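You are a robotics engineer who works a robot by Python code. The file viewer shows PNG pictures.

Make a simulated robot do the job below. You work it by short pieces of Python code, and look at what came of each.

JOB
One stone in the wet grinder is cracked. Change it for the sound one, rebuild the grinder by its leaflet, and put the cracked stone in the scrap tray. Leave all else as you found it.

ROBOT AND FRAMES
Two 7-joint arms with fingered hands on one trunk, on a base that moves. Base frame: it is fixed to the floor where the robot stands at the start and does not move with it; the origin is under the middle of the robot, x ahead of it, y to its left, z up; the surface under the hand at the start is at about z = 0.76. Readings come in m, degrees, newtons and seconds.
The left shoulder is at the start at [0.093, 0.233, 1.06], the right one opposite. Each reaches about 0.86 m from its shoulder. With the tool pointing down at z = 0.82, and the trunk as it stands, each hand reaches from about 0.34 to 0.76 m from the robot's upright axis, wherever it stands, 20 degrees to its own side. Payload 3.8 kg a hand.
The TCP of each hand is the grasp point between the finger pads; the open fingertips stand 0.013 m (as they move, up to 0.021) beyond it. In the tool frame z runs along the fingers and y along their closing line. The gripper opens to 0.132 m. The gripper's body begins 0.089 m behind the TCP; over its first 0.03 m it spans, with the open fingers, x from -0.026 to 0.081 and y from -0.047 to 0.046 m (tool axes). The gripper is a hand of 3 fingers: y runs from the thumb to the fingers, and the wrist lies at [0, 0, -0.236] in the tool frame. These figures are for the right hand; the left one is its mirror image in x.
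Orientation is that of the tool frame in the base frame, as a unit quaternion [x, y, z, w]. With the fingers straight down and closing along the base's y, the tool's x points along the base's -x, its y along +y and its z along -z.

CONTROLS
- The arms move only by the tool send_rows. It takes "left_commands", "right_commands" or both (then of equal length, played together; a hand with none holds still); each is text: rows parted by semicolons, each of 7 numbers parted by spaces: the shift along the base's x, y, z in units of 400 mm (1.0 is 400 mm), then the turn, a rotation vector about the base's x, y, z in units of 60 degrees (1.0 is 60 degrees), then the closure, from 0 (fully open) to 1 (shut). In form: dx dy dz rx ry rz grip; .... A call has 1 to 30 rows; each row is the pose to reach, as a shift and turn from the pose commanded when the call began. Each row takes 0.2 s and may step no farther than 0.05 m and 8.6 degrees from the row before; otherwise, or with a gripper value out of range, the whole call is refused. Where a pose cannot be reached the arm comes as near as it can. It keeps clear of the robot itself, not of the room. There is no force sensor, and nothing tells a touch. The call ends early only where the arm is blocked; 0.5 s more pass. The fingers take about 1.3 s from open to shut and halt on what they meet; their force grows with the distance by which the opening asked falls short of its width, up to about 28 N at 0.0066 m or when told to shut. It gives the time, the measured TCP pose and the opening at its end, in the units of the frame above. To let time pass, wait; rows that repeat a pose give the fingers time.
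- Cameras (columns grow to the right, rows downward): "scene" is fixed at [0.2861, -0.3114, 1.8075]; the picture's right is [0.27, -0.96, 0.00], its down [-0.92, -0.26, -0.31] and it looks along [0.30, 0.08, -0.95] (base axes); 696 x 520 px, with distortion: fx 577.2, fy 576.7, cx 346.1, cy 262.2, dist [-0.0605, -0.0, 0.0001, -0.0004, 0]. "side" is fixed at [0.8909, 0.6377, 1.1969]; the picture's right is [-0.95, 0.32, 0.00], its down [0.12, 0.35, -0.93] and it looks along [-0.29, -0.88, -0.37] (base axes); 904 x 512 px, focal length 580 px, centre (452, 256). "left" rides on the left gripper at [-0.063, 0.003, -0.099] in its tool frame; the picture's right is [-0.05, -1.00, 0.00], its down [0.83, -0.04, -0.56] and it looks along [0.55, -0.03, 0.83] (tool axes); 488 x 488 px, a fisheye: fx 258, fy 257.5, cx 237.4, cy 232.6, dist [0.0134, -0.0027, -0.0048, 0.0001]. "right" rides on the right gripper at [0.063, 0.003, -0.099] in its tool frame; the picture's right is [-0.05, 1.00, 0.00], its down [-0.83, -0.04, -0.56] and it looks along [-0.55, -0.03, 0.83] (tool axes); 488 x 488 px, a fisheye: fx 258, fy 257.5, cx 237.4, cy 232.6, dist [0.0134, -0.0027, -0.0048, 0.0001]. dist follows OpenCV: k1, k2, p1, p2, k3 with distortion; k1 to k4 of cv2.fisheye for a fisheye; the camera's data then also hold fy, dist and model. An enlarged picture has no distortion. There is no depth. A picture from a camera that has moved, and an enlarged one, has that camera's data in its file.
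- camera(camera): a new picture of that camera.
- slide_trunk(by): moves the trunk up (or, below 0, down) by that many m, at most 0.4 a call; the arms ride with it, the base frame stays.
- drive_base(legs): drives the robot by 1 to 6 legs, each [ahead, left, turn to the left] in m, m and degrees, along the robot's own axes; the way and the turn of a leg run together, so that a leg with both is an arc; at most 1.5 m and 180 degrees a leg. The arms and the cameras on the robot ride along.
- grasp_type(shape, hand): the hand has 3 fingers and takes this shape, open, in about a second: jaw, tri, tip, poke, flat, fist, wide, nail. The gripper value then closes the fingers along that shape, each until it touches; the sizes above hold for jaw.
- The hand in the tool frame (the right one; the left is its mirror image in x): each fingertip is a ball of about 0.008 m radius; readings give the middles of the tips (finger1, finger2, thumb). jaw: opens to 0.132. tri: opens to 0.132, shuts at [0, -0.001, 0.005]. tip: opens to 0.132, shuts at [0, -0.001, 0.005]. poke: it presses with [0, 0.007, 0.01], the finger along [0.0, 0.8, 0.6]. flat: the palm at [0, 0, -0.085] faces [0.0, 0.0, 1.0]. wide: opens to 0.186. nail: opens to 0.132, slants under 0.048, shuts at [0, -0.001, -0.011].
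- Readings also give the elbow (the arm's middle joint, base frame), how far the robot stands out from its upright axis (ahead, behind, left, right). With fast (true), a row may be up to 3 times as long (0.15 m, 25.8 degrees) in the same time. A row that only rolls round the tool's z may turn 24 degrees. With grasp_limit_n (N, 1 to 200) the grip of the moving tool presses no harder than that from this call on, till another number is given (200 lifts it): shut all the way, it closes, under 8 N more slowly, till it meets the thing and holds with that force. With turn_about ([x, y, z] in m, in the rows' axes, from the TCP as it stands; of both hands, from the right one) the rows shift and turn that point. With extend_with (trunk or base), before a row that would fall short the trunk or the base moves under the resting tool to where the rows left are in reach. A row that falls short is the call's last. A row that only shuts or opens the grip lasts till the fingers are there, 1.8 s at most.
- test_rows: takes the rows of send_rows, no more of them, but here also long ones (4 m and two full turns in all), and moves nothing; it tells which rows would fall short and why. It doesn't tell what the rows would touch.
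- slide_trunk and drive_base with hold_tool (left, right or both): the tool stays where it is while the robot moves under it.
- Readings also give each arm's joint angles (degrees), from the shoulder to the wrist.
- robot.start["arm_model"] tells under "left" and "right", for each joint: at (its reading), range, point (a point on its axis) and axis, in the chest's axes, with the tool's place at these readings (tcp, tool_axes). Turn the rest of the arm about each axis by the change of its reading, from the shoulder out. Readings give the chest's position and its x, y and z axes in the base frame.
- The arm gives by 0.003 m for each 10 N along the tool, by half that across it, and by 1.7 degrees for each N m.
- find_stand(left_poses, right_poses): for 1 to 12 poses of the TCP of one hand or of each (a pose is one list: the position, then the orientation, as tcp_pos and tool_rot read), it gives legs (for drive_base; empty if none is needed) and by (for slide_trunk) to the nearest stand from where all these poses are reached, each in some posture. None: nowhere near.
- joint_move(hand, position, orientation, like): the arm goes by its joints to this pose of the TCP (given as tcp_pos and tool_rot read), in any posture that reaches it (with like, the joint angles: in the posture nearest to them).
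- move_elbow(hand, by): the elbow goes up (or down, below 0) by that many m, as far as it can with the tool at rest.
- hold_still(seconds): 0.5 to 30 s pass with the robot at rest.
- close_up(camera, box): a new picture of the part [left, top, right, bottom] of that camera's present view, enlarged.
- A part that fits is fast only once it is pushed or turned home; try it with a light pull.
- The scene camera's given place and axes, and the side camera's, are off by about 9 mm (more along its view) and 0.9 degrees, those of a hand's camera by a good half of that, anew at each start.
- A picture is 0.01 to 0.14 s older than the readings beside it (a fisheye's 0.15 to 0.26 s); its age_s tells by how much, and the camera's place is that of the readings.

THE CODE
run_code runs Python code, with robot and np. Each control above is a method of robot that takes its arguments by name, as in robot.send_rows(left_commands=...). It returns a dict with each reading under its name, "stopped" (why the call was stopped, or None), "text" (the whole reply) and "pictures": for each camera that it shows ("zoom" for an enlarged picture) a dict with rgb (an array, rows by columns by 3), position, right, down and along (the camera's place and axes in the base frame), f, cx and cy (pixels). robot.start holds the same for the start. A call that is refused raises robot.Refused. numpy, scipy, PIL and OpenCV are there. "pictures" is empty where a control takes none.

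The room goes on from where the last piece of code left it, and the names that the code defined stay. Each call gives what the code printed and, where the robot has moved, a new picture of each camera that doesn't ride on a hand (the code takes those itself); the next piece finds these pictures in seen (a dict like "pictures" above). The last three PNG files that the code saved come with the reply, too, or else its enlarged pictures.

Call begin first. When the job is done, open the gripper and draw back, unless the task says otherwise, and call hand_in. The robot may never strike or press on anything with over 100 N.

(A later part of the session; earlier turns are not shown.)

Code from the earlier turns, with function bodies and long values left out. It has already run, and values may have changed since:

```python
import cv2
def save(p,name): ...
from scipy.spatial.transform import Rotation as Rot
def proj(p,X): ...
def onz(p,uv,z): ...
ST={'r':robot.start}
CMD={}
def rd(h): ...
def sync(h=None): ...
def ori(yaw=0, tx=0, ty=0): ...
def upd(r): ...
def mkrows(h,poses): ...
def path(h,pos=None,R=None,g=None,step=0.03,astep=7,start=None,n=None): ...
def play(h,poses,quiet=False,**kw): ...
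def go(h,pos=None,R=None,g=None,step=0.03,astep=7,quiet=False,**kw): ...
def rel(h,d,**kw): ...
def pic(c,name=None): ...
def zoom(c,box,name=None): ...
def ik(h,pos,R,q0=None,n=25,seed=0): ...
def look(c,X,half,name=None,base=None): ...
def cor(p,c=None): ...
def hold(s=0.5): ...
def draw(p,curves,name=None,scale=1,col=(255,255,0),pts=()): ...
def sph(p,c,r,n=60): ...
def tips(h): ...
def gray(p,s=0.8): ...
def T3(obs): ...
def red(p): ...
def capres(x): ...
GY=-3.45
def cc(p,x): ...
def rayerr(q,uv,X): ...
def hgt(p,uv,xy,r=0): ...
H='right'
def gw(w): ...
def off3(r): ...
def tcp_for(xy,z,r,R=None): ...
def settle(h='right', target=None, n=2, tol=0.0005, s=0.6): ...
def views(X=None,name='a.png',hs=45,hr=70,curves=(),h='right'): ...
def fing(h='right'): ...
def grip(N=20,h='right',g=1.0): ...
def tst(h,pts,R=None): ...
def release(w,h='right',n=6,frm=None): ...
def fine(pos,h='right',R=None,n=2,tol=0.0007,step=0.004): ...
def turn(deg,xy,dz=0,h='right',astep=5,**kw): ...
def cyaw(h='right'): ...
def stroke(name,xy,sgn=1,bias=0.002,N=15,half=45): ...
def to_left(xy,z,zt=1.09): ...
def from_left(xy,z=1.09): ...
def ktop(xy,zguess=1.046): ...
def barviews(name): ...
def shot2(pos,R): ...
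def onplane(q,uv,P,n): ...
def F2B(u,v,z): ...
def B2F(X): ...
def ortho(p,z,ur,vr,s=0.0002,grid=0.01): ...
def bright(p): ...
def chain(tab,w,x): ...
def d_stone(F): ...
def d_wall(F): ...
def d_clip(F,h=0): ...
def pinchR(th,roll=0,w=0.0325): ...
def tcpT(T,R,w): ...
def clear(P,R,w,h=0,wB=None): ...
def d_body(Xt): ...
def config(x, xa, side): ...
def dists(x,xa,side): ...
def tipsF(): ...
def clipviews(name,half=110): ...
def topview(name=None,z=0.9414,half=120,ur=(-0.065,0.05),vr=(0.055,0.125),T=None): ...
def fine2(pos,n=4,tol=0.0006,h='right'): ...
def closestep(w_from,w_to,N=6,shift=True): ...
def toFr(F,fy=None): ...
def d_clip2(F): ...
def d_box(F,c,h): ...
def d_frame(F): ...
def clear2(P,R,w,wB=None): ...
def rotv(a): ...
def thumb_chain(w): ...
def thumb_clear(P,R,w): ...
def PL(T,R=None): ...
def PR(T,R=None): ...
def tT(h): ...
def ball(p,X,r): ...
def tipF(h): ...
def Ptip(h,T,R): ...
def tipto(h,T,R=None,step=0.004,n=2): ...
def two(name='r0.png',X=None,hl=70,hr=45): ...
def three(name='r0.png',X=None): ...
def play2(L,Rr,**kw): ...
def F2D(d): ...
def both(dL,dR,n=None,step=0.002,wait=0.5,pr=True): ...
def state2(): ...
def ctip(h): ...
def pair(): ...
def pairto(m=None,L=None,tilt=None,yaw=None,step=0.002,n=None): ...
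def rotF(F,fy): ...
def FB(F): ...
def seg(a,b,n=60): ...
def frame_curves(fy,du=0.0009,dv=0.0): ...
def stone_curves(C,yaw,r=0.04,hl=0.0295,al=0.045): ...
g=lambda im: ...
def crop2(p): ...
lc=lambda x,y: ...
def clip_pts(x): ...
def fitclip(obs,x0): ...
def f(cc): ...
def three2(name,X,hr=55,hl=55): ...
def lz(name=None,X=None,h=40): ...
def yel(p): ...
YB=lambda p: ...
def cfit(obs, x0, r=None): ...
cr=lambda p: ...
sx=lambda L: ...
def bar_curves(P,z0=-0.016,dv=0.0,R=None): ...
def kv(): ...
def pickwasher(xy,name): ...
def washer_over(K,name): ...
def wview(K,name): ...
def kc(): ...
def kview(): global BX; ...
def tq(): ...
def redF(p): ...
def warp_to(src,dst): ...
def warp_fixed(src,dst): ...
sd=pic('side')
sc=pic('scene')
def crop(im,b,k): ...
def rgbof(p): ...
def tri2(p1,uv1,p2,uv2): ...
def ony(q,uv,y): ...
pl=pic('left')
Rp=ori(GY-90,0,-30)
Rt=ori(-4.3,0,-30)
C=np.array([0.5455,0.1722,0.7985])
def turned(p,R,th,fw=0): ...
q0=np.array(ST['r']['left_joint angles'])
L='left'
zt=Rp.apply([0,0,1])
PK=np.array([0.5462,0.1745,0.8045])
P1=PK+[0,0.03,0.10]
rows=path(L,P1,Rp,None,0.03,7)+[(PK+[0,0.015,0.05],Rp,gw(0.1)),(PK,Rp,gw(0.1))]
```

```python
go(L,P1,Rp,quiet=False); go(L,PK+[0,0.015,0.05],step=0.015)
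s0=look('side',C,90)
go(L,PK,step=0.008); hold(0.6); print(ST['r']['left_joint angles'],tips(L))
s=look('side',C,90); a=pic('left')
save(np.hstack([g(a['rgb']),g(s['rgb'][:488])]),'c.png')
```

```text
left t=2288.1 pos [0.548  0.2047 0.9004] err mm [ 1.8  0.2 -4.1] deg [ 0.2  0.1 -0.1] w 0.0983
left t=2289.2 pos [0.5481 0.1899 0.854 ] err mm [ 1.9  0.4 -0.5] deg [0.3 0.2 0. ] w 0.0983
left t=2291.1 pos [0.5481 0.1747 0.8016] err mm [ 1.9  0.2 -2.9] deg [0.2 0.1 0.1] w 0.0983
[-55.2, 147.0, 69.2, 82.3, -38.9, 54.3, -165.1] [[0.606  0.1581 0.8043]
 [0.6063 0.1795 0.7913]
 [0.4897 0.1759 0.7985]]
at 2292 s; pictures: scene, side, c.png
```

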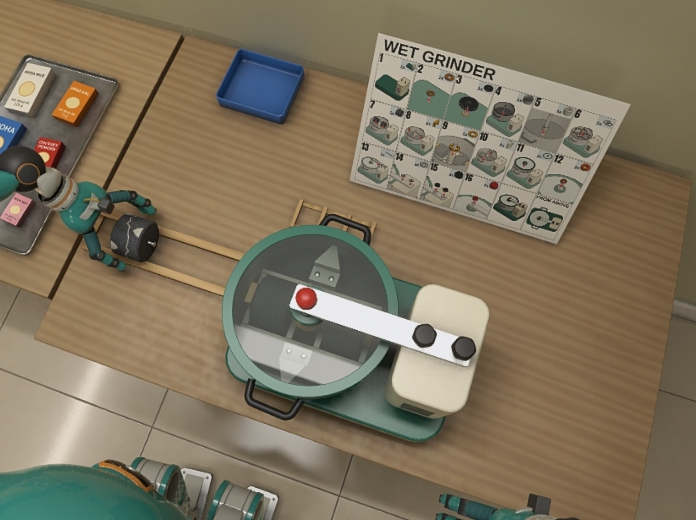

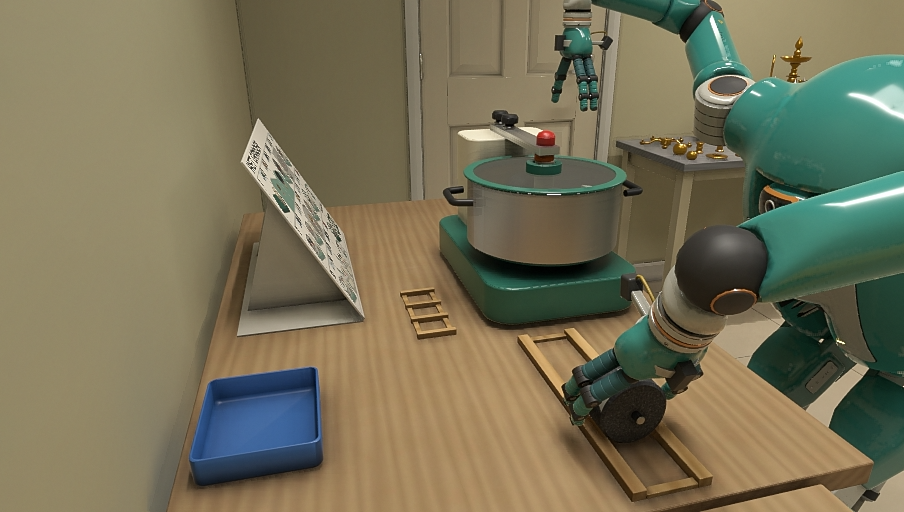

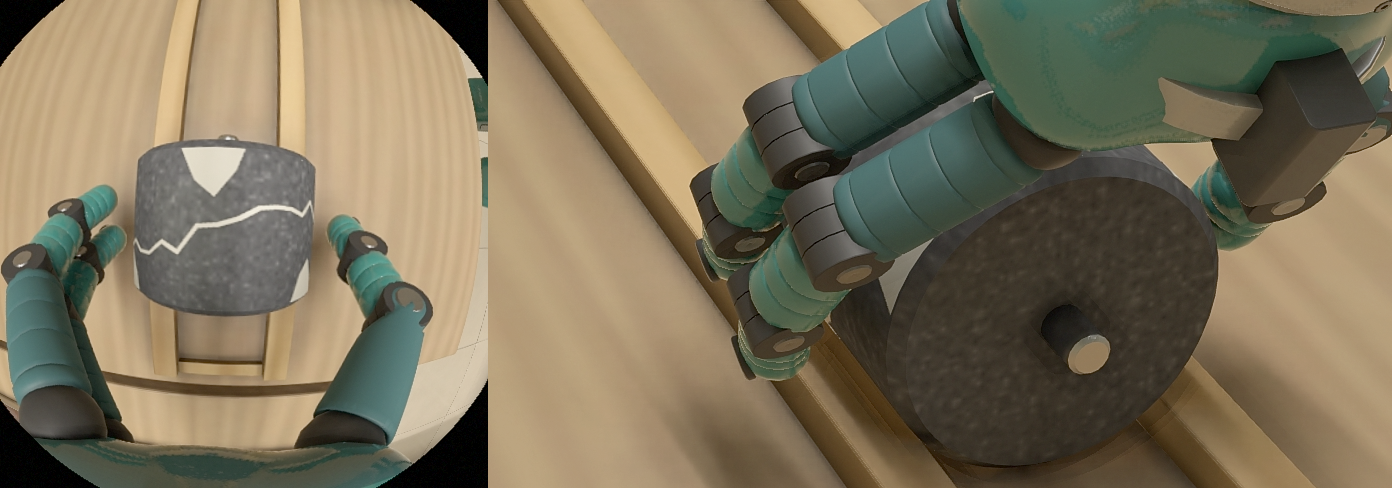

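```python
print(ST['r']['left_elbow'])
rel(L,[-0.001,0,0],quiet=True)
grip(28,L)
rel(L,[0,0,0.02],step=0.004); hold(1.0); fing(L)
s=look('side',C,90); a=pic('left')
save(np.hstack([g(a['rgb']),g(s['rgb'][:488])]),'c.png')
```

```text
[0.3104, 0.4233, 1.1198]
w 0.0717 [[-0.0119, 0.0439, 0.005], [0.0115, 0.0444, 0.0048], [0.0005, -0.0467, 0.0036]] tcp [0.5465, 0.174, 0.8016] err [ 1.3 -0.5 -2.9] [0.16 0.1  0.07]
left t=2295.8 pos [0.5466 0.1754 0.8231] err mm [ 1.4  0.9 -1.4] deg [0.2 0.2 0. ] w 0.0717
w 0.0717 [[-0.0119, 0.0439, 0.005], [0.0115, 0.0444, 0.0048], [0.0005, -0.0467, 0.0036]] tcp [0.5466, 0.1752, 0.8228] err [ 1.4  0.7 -1.7] [0.24 0.17 0.05]
at 2297 s; pictures: scene, side, c.png
```

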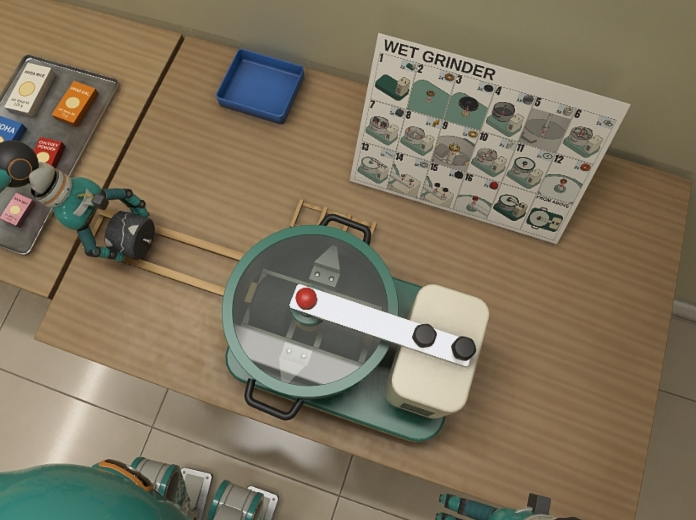

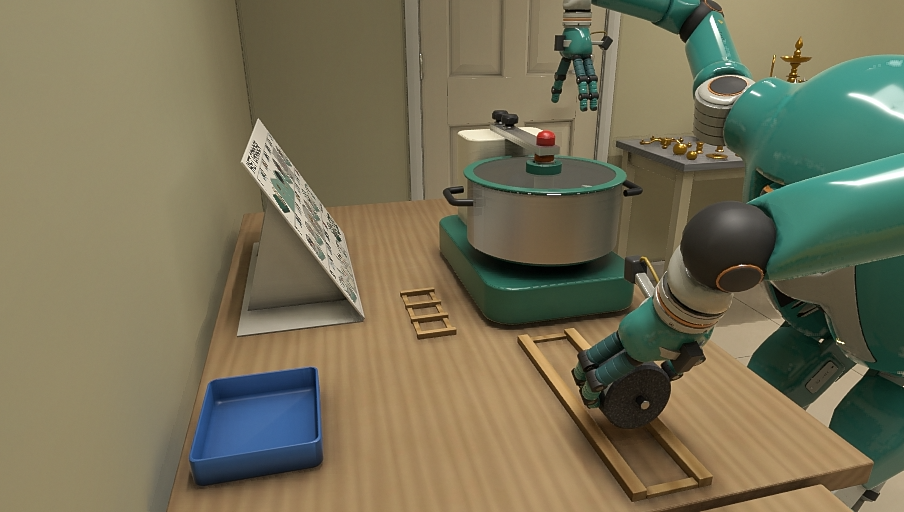

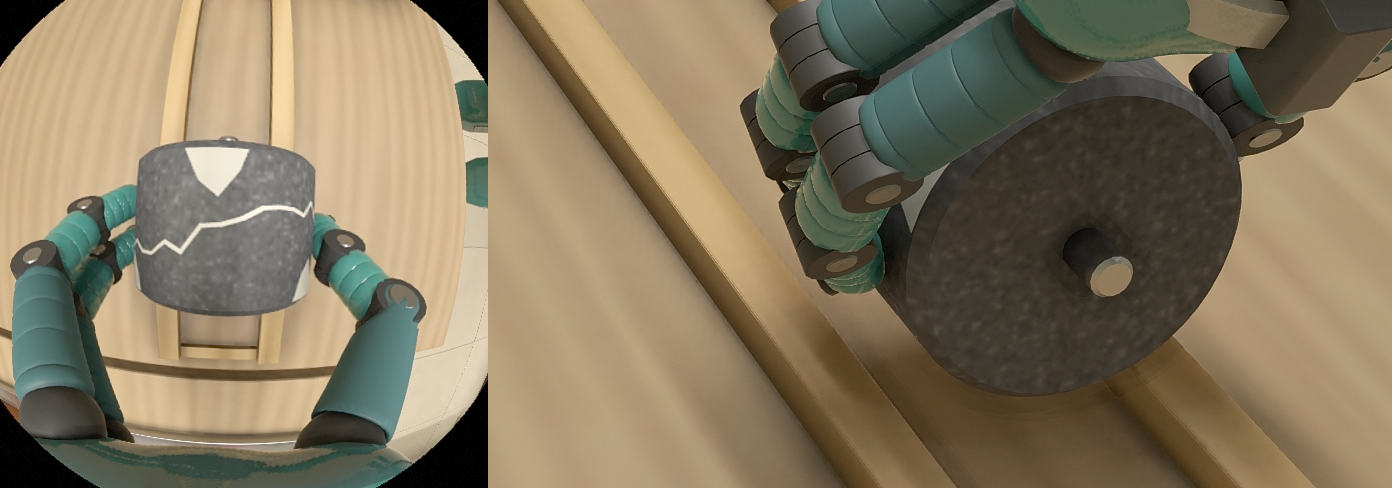

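```python
rel(L,[0,0,0.05],step=0.01,quiet=True)
rows=path(L,np.array([0.69,0.17,0.87]),Rt,None,0.012,4)
print(len(rows),robot.test_rows(left_commands=mkrows(L,rows))['text'][:400])
play(L,rows); hold(0.6); fing(L); print(ST['r']['left_joint angles'],ST['r']['left_elbow'],ST['r']['stands out'])
save(g(pic('left')['rgb']),'c.png')
```

```text
23 left hand would fall short: row 16, 17, 18, 19, 20, 21, 22, 23 (row 16: joint 2 at its end (1 is at the shoulder); short by 0.005 m and 3.0 degrees; another posture of the arm reaches the last pose; with extend_with the robot looks for a place from which the rows are in reach)
left fingertips at the last pose, as now bent (base frame): [[0.708, 0.213, 0.87], [0.687, 0.214, 0.859], [0.69, 0.124, 0.
!! left stopped: None err [-0.0484  0.0018  0.0004] [  0.3208   0.4717 -30.5463]
time: 2302.0
left_tcp_pos: [0.6416, 0.1718, 0.8704]
left_tool_rot: [0.29, 0.923, -0.075, 0.243]
left_gripper_width: 0.0717
left_shape: jaw
left_fingertips: [[-0.0119, 0.0439, 0.005], [0.0115, 0.0444, 0.0048], [0.0005, -0.0467, 0.0036]]
left_joint angles: [-57.3, 146.7, 88.1, 87.0, -82.5, 51.9, -78.4]
left_elbow: [0.3126, 0.426, 1.1164]
left hand out of reach, approached as far as the arm can: row 16 (row 16: joint 2 at its end (1 is at the shoulder); short by 0.006 m and 3.0 degrees)
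right_tcp_pos: [0.2502, -0.5209, 1.0407]
right_tool_rot: [-0.001, 1.0, -0.001, 0.003]
right_gripper_width: 0.13
Traceback (most recent call last):
  File "code233", line 4, in <module>
    play(L,rows); hold(0.6); fing(L); print(ST['r']['left_joint angles'],ST['r']['left_elbow'],ST['r']['stands out'])
    ~~~~^^^^^^^^
  File "code7", line 42, in play
    raise RuntimeError('move fell short')
RuntimeError: move fell short
at 2302 s; pictures: scene, side
```

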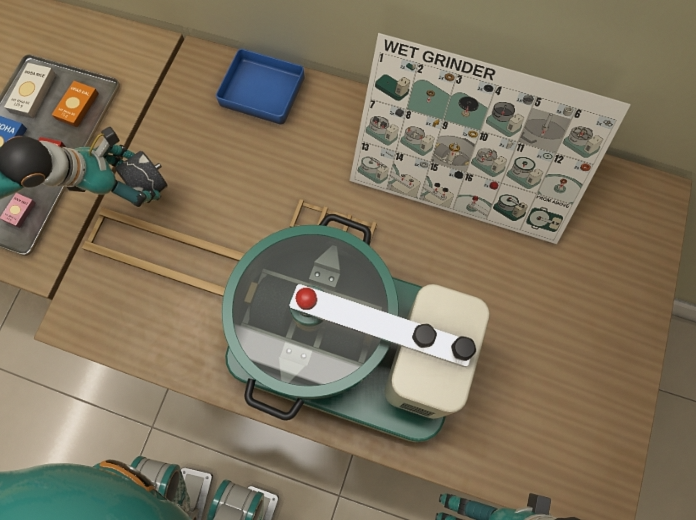

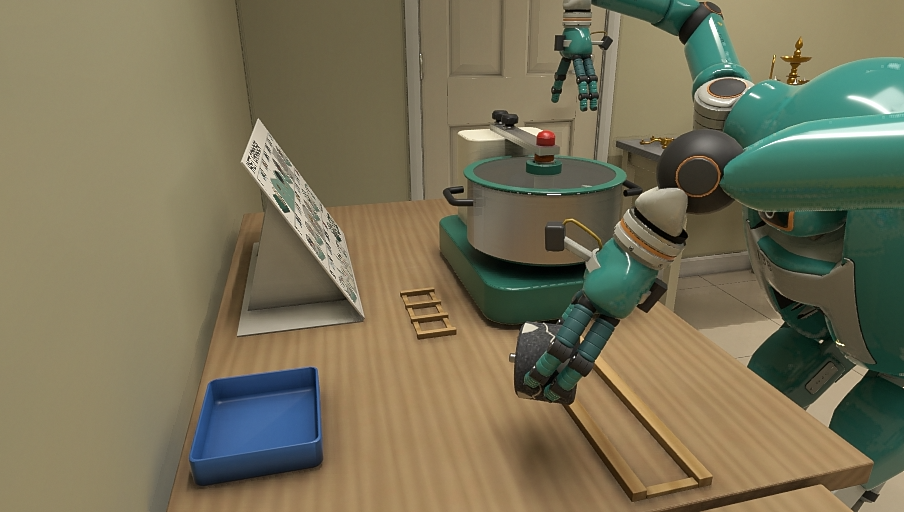

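```python
CMD[L][2]=1.0
p0,R0,_=CMD[L]; print(p0,R0.as_euler('ZYX',degrees=True),CMD[L][2])
yaw0=np.degrees(np.arctan2(*R0.apply([0,0,1])[[1,0]])); print(yaw0, R0.apply([0,1,0]))
def seq(th,p1=p0):
    rows=[]
    for t in np.linspace(0,th,7)[1:]: rows.append((*turned(p1,R0,t),1.0))
    for a in np.linspace(0,1,9)[1:]:
        rows.append((*turned(p1*(1-a)+np.array([0.925,0.052,0.87])*a,ori(yaw0*(1-a)-4.3*a,0,-30),th),1.0))
    rows.append((*turned([0.925,0.052,0.80],Rt,th),1.0))
    return rows
for th in (-40,-50,-60):
    print(th,robot.test_rows(left_commands=mkrows(L,seq(th)))['text'].split('\n')[0][:400])
```

```text
[0.6416 0.1718 0.8704] [145.0723  29.4545 179.8363] 1.0
-34.594767584591935 [0.5714 0.8207 0.0025]
-40 left hand would fall short: row 15 (row 15: joint 1, 2 at its end (1 is at the shoulder); short by 0.024 m and 0.0 degrees; another posture of the arm reaches the last pose; with extend_with the robot looks for a place from which the rows are in reach)
-50 every row is in reach
-60 every row is in reach
at 2302 s; pictures: scene, side
```

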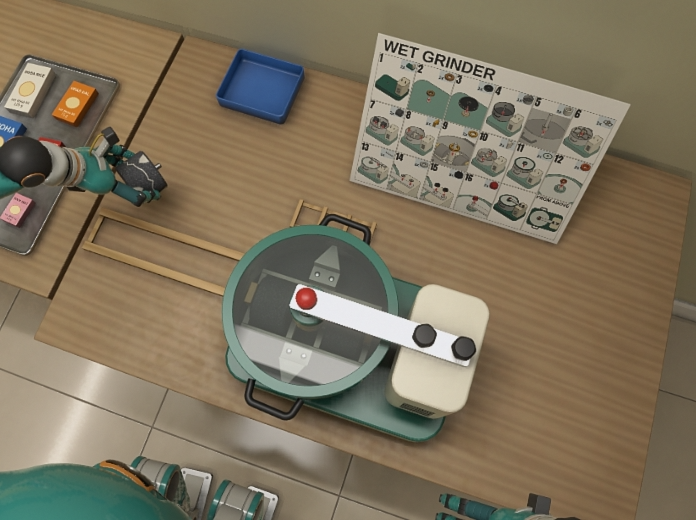

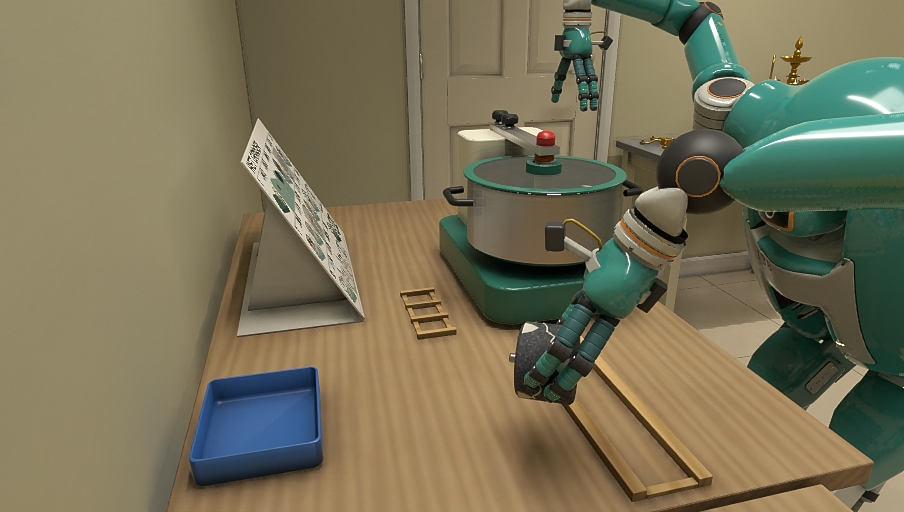

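```python
r=upd(robot.drive_base(legs=[[0,0,-25]],hold_tool='left')); print(r['text'][:1600])
sync(L); sync(H); CMD[L][2]=1.0
```

```text
time: 2306.2
left_tcp_pos: [0.6422, 0.1638, 0.8697]
left_tool_rot: [0.295, 0.92, -0.077, 0.245]
left_gripper_width: 0.0717
left_shape: jaw
left_fingertips: [[-0.0119, 0.0439, 0.005], [0.0115, 0.0444, 0.0048], [0.0005, -0.0467, 0.0036]]
left_joint angles: [-55.8, 104.7, 78.4, 112.1, -89.5, 49.8, -68.9]
left_elbow: [0.3422, 0.4409, 1.1335]
right_tcp_pos: [0.0003, -0.5774, 1.0414]
right_tool_rot: [0.223, 0.975, -0.002, 0.002]
right_gripper_width: 0.1312
right_shape: jaw
right_fingertips: [[0.0111, 0.0748, 0.0048], [-0.0118, 0.0729, 0.0053], [0.0006, -0.0746, 0.0045]]
right_joint angles: [99.1, 146.7, -56.4, 111.6, -56.3, 102.6, 89.3]
right_elbow: [-0.2469, -0.4248, 1.1952]
trunk travel left (down, up): [-0.348, 0.134]
robot x, y, heading: [-0.0023, 0.001, -25.8]
stands out: [0.54, 0.28, 0.621, 0.607]
chest position: [0.0436, -0.0205, 1.0465]
chest axes: [[0.7853, -0.3792, -0.4894], [0.4347, 0.9006, -0.0003], [0.4409, -0.2125, 0.8721]]
at 2306 s; pictures: scene, side
```

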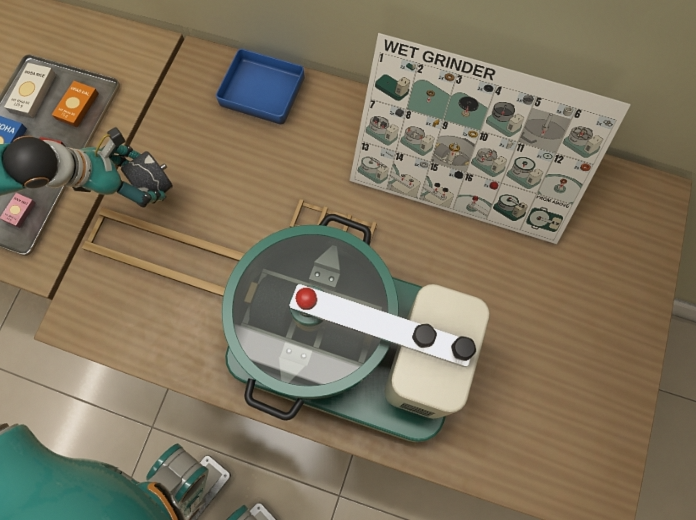

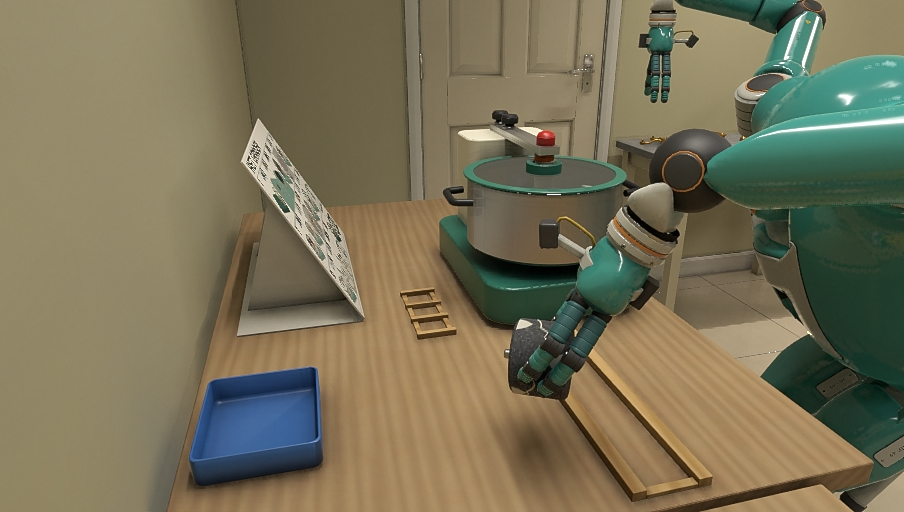

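```python
r=upd(robot.drive_base(legs=[[0,0,-28]],hold_tool='left')); print(r['stopped']); print(r['text'][:1600])
sync(L); sync(H); CMD[L][2]=1.0
rows=path(L,np.array([0.80,0.10,0.875]),Rt,None,0.015,4)
print(robot.test_rows(left_commands=mkrows(L,rows+[(np.array([0.928,0.053,0.875]),Rt,1.0),(np.array([0.928,0.053,0.80]),Rt,1.0)]))['text'][:500])
```

```text
None
time: 2310.8
left_tcp_pos: [0.6423, 0.1648, 0.8708]
left_tool_rot: [0.294, 0.921, -0.078, 0.245]
left_gripper_width: 0.0717
left_shape: jaw
left_fingertips: [[-0.0119, 0.0439, 0.005], [0.0115, 0.0444, 0.0048], [0.0005, -0.0467, 0.0036]]
left_joint angles: [-60.6, 55.4, 76.3, 123.0, -86.9, 53.0, -82.4]
left_elbow: [0.3031, 0.4065, 1.1124]
right_tcp_pos: [-0.2713, -0.5089, 1.0417]
right_tool_rot: [0.451, 0.893, -0.003, 0.002]
right_gripper_width: 0.1312
right_shape: jaw
right_fingertips: [[0.0111, 0.0748, 0.0048], [-0.0118, 0.0729, 0.0053], [0.0006, -0.0746, 0.0045]]
right_joint angles: [99.1, 146.6, -56.8, 111.9, -56.4, 102.3, 89.4]
right_elbow: [-0.4196, -0.2644, 1.1951]
trunk travel left (down, up): [-0.349, 0.132]
robot x, y, heading: [0.0017, 0.0018, -53.8]
stands out: [0.286, 0.28, 0.682, 0.606]
chest position: [0.0288, -0.0382, 1.0494]
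chest axes: [[0.5175, -0.7036, -0.487], [0.8054, 0.5927, -0.0005], [0.289, -0.3919, 0.8734]]
every row is in reach
left fingertips at the last pose, as now bent (base frame): [[0.944, 0.096, 0.802], [0.923, 0.098, 0.79], [0.926, 0.008, 0.796]]
at 2311 s; pictures: scene, side
```

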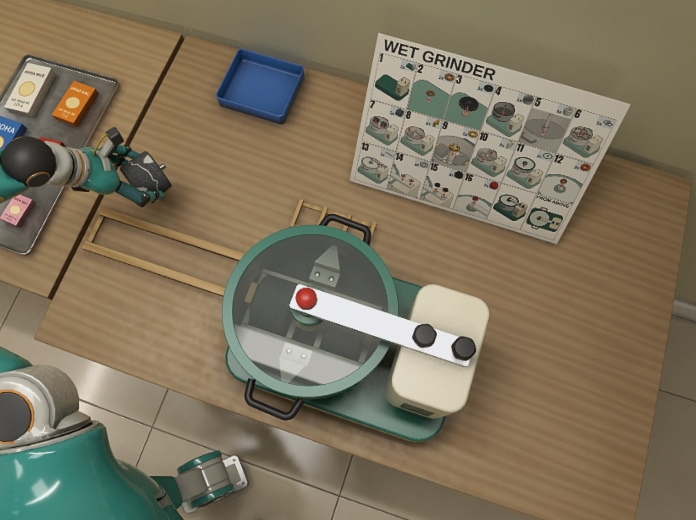

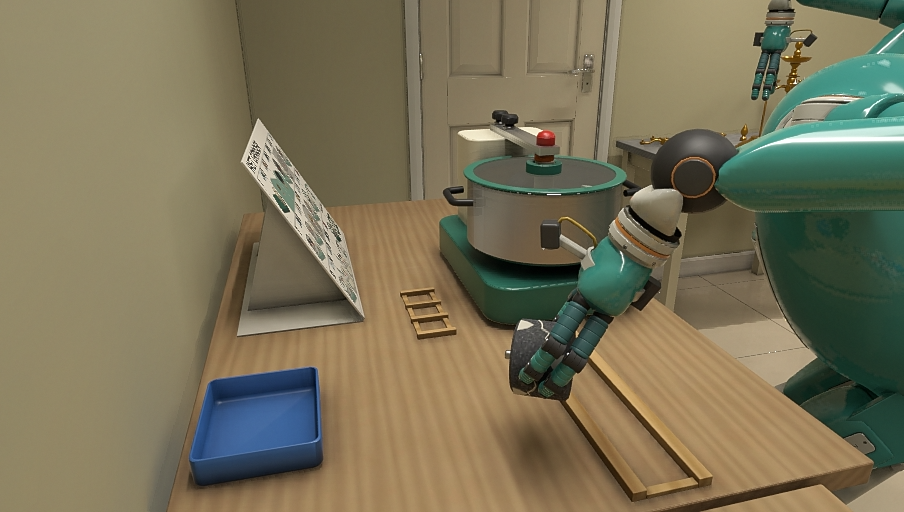

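```python
play(L,rows); hold(0.5); print(ST['r']['left_joint angles'],ST['r']['left_elbow'])
go(L,[0.929,0.053,0.868],step=0.012); hold(0.8); fing(L); print(ST['r']['left_joint angles'],ST['r']['left_elbow'])
a=pic('left'); s=look('side',[0.935,0.052,0.82],170); t=look('scene',[0.935,0.052,0.82],70)
save(np.hstack([g(a['rgb']),g(s['rgb'][:488])]),'c.png'); save(t,'b.png')
```

```text
left t=2314.2 pos [0.7998 0.1011 0.8757] err mm [-0.2  1.1  0.7] deg [ 0.2  0.1 -0.1] w 0.0717
[-43.5, 87.1, 67.0, 96.7, -104.5, 65.9, -39.9] [0.4643, 0.3132, 1.098]
left t=2317.7 pos [0.9294 0.0525 0.8684] err mm [ 0.4 -0.5  0.4] deg [ 0.2  0.1 -0.1] w 0.0717
w 0.0717 [[-0.0119, 0.0439, 0.005], [0.0115, 0.0444, 0.0048], [0.0005, -0.0467, 0.0036]] tcp [0.9296, 0.0525, 0.8683] err [ 0.6 -0.5  0.3] [ 0.35  0.05 -0.12]
[-48.7, 119.1, 46.4, 50.3, -66.7, 48.2, -63.5] [0.5335, 0.1626, 1.1298]
at 2318 s; pictures: scene, side, c.png, b.png
```

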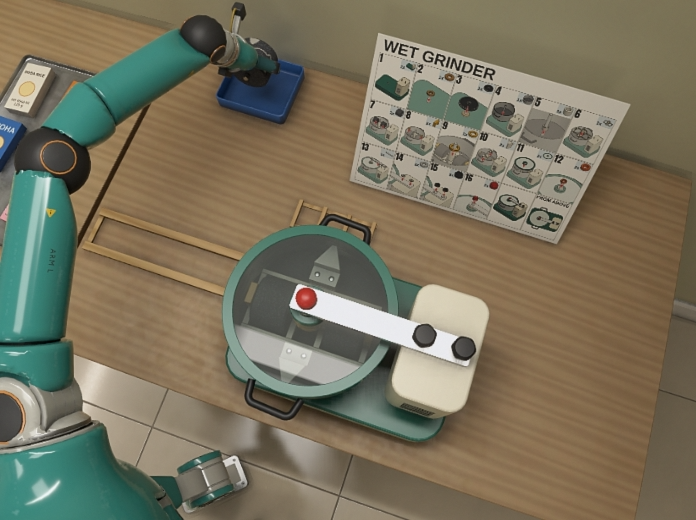

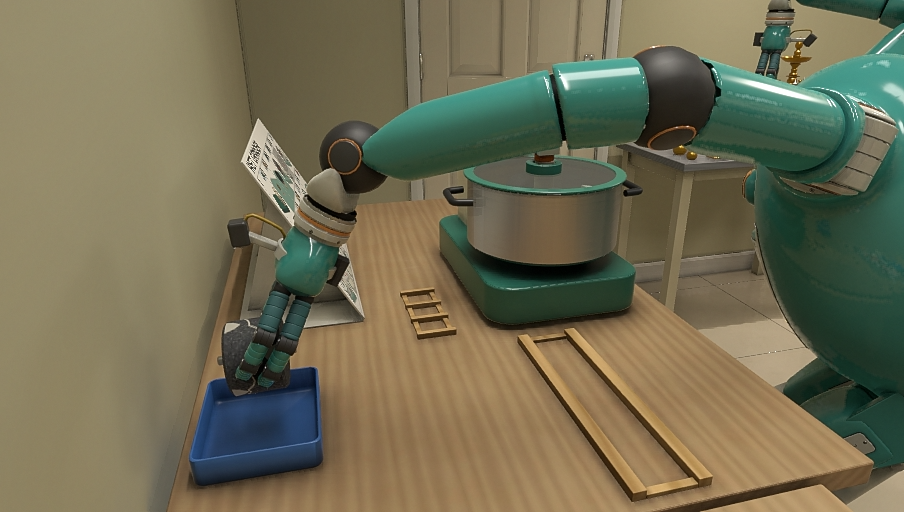

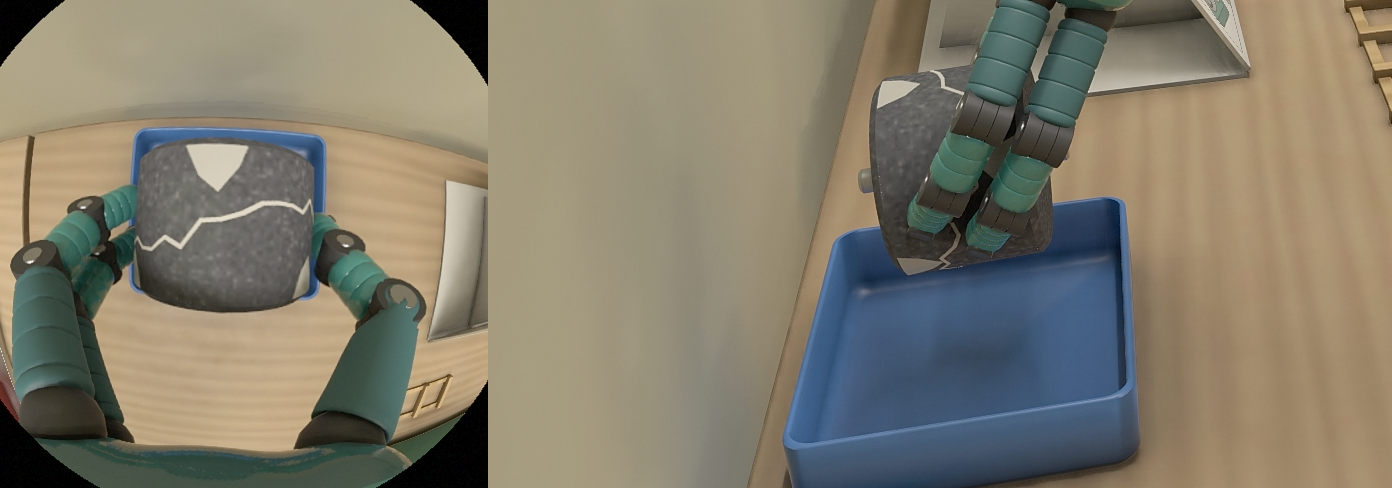

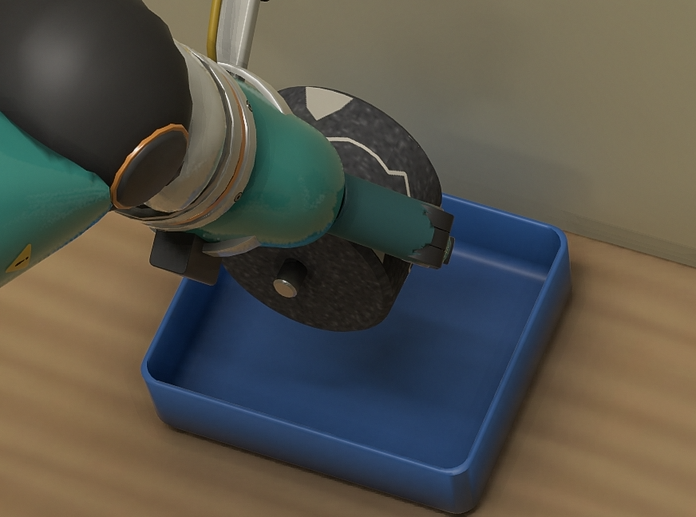

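```python
go(L,[0.931,0.0525,0.815],step=0.006); hold(0.8); fing(L)
Cs=rd(L)[0]+Rt.apply(Rp.inv().apply(C-np.array([0.5465,0.174,0.8016]))); print(Cs)
s=look('side',[0.935,0.052,0.80],110); t=look('scene',[0.935,0.052,0.80],60)
cv=stone_curves(Cs,-94.3)
save(g(draw(s,cv)),'c.png'); save(g(draw(t,cv)),'b.png')
```

```text
left t=2320.6 pos [0.9314 0.0523 0.8142] err mm [ 0.4 -0.2 -0.8] deg [ 0.1  0.1 -0.1] w 0.0717
w 0.0717 [[-0.0119, 0.0439, 0.005], [0.0115, 0.0444, 0.0048], [0.0005, -0.0467, 0.0036]] tcp [0.9313, 0.0525, 0.8143] err [ 0.3  0.  -0.7] [ 0.1   0.06 -0.07]
[0.9331 0.0515 0.8112]
at 2321 s; pictures: scene, side, c.png, b.png
```

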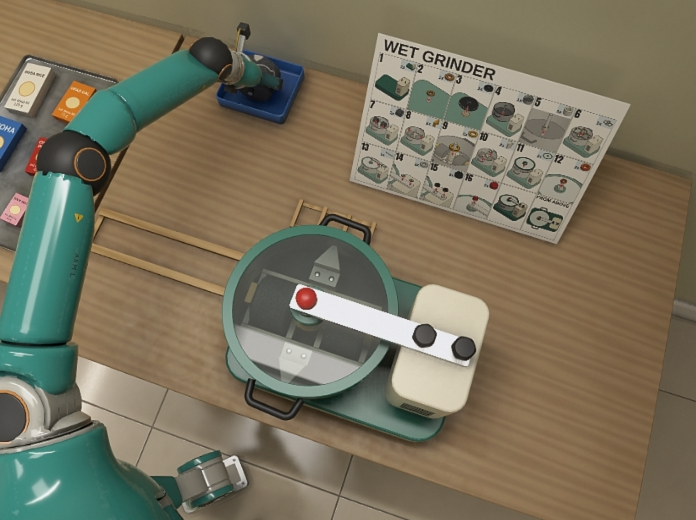

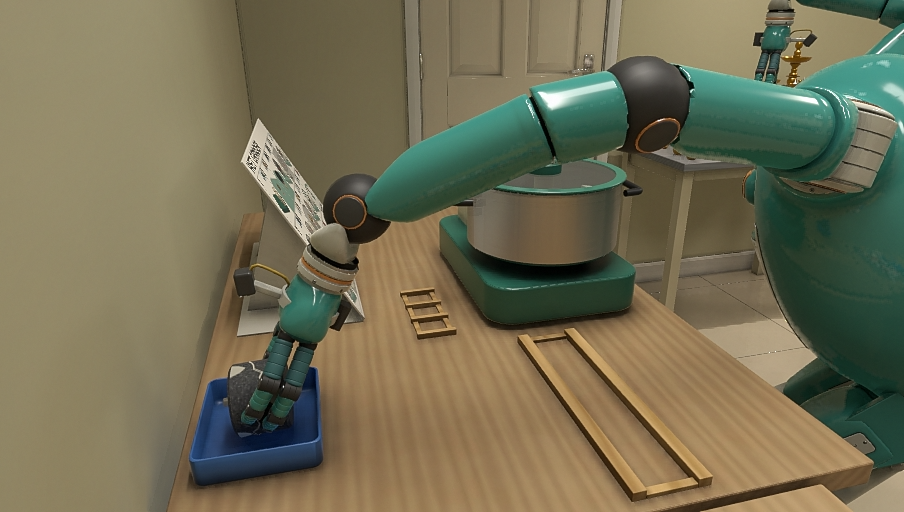

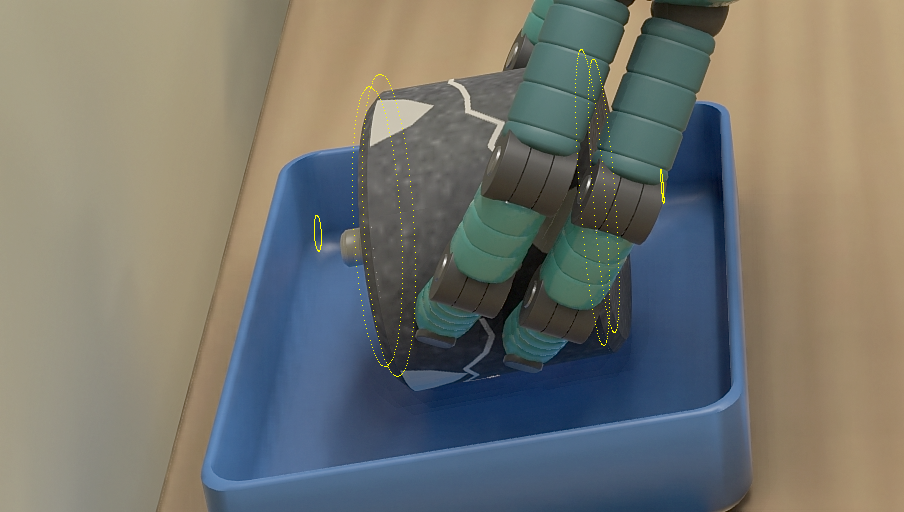

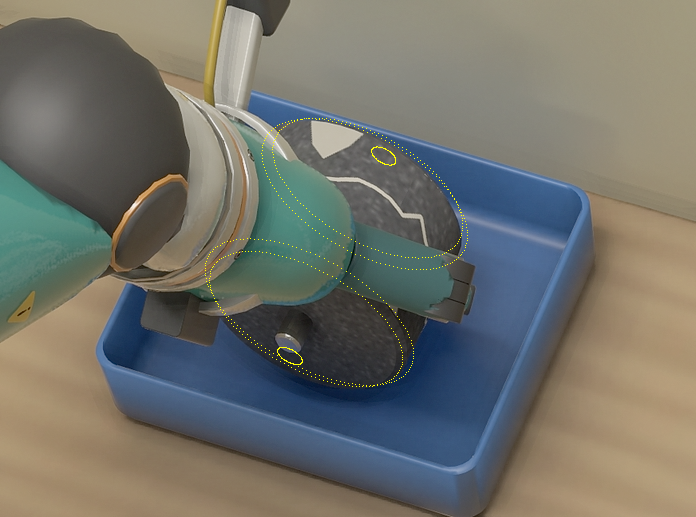

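```python
b=pic('side'); u,v=proj(cor(b),[0.955,0.051,0.805]); BS=[u-40,v-23,u+40,v+23]
def sview(): return zoom('side',BS)
ref=sview(); G0=gray(ref,1.0).astype(np.float32)
save(g(ref['rgb']),'a.png')
uu,vv=proj(cor(ref),[0.962,0.049,0.807]); x0=int(uu)-80; y0=int(vv)-70
tpl=G0[y0:y0+140,x0:x0+160]; prev=0
for z in (0.813,0.811,0.809,0.807,0.805,0.803):
    go(L,[0.931,0.0525,z],step=0.001,quiet=True); hold(0.6)
    p=sview(); M=cv2.matchTemplate(gray(p,1.0).astype(np.float32),tpl,cv2.TM_CCOEFF_NORMED); _,mx,_,loc=cv2.minMaxLoc(M)
    d=(loc[1]-y0)/(ref['f']/0.70*0.83)*1000
    print(z,'tcp',rd(L)[0],'sunk mm %.1f'%d,'dx px',loc[0]-x0,round(mx,2),ST['r']['left_gripper_width'])
    if d-prev<0.7 and z<0.812: break
    prev=d
save(g(p['rgb']),'c.png')
```

```text
0.813 tcp [0.9304 0.053  0.8124] sunk mm 2.5 dx px 7 0.99 0.0717
0.811 tcp [0.9305 0.0534 0.8103] sunk mm 4.4 dx px 11 0.94 0.0717
0.809 tcp [0.9305 0.0518 0.8082] sunk mm 5.0 dx px 23 0.89 0.0717
at 2326 s; pictures: scene, side, a.png, c.png
```

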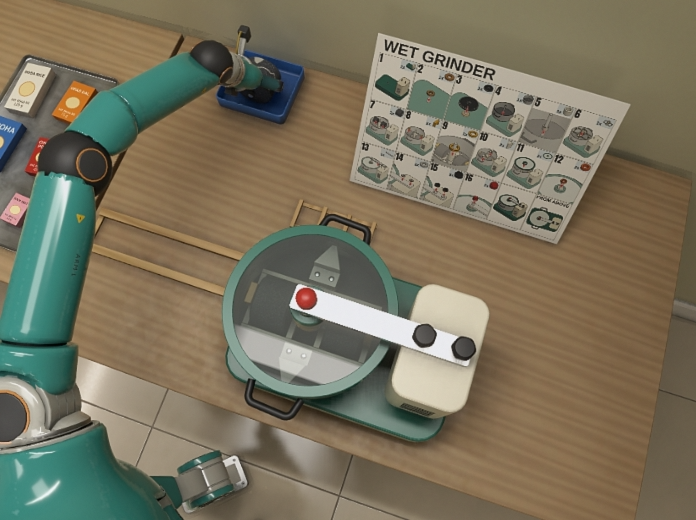

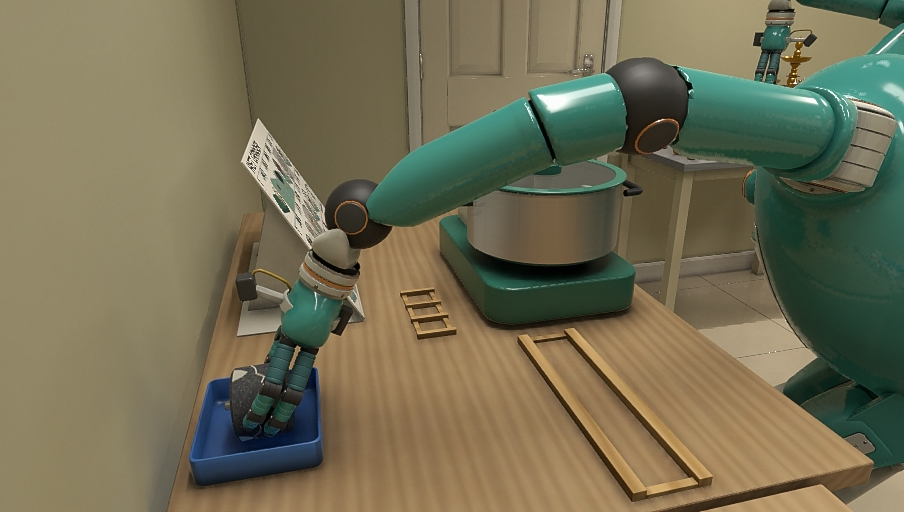

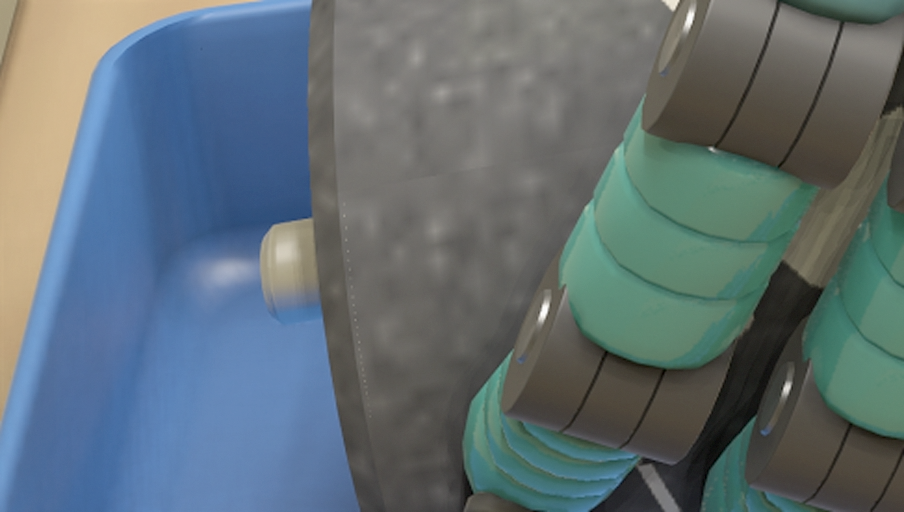

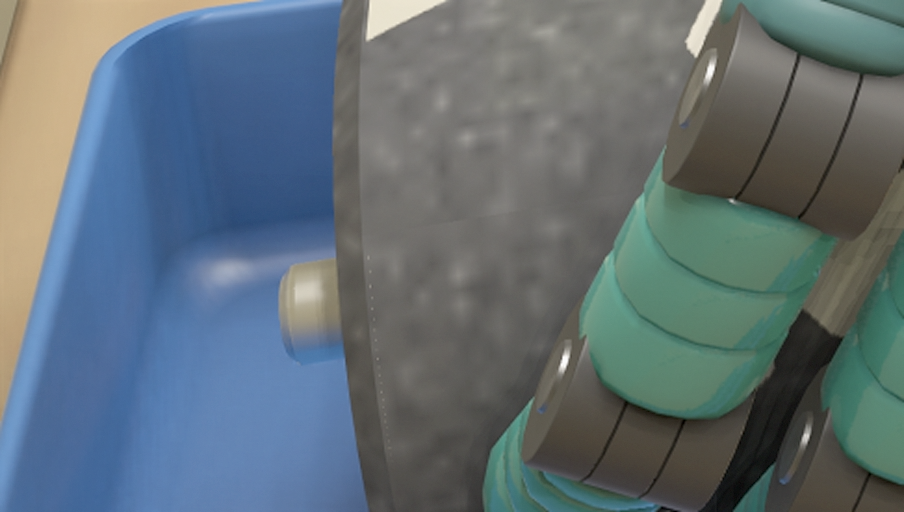

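```python
def sunk():
    p=sview(); M=cv2.matchTemplate(gray(p,1.0).astype(np.float32),tpl,cv2.TM_CCOEFF_NORMED); _,mx,_,loc=cv2.minMaxLoc(M)
    d=(loc[1]-y0)/(ref['f']/0.70*0.83)*1000; print('tcp',rd(L)[0],'sunk mm %.1f'%d,'dx px',loc[0]-x0,round(mx,2),ST['r']['left_gripper_width']); return d
d0=sunk()
for z in (0.807,0.805,0.803):
    go(L,[0.931,0.0525,z],step=0.001,quiet=True); hold(0.6); d=sunk()
    if d-d0<0.5: break
    d0=d
if d-d0<0.5:
    release(0.084,L,n=12); hold(1.0); sunk(); fing(L)
s=look('side',[0.935,0.052,0.80],110,'c.png'); t=look('scene',[0.935,0.052,0.80],60,'b.png')
```

```text
tcp [0.9305 0.0518 0.8082] sunk mm 5.0 dx px 23 0.89 0.0717
tcp [0.9306 0.0539 0.8079] sunk mm 5.0 dx px 29 0.86 0.0717
tcp [0.9312 0.0531 0.8062] sunk mm 4.3 dx px 32 0.72 0.0827
w 0.0827 [[-0.0124, 0.0496, 0.0048], [0.0119, 0.0493, 0.0046], [0.0009, -0.0508, 0.0038]] tcp [0.9312, 0.0531, 0.8062] err [ 0.2  0.6 -0.8] [ 0.1  -0.05 -0.06]
at 2332 s; pictures: scene, side, c.png, b.png
```

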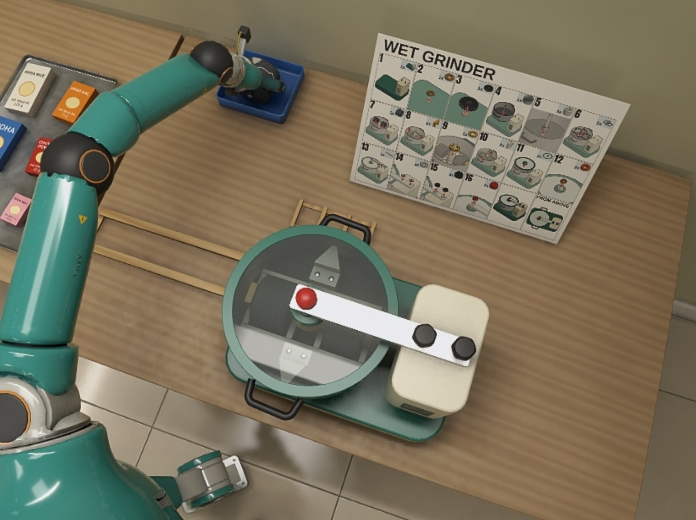

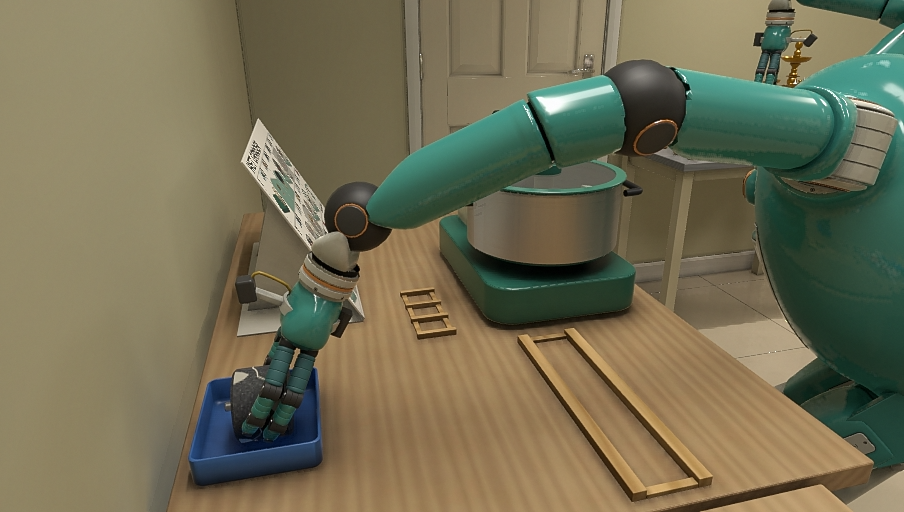

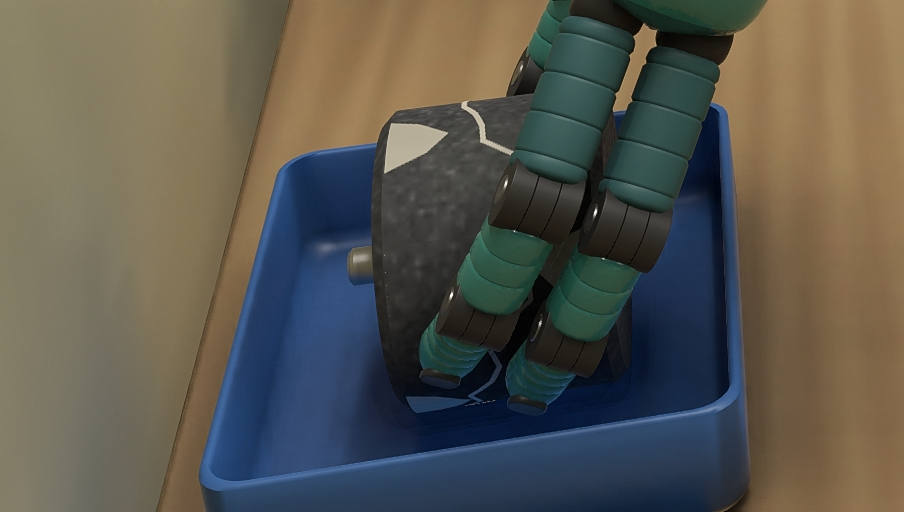

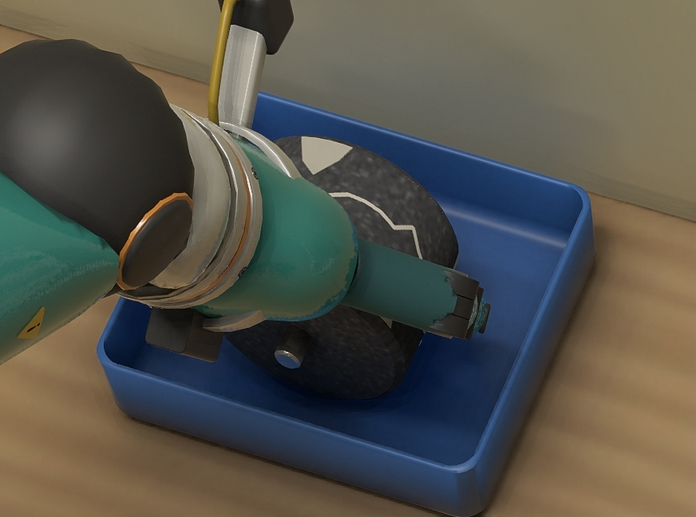

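```python
go(L,g=gw(0.093),quiet=True); hold(0.8)
go(L,[0.915,0.054,0.875],step=0.008,quiet=True)
go(L,[0.80,0.12,0.95],step=0.02,quiet=True)
go(L,[0.62,0.26,1.00],g=0.0,step=0.03); hold(2.0)
print(ST['r']['left_joint angles'],ST['r']['left_elbow'])
s=look('side',[0.935,0.052,0.80],110,'c.png'); t=look('scene',[0.935,0.052,0.80],60,'b.png')
```

```text
left t=2340.0 pos [0.6194 0.2618 0.9986] err mm [-0.6  1.8 -1.4] deg [ 0.1 -0.2 -0.2] w 0.132
[-42.4, 50.5, 102.5, 121.1, -94.1, 97.7, -58.6] [0.3003, 0.4124, 1.0375]
at 2342 s; pictures: scene, side, c.png, b.png
```

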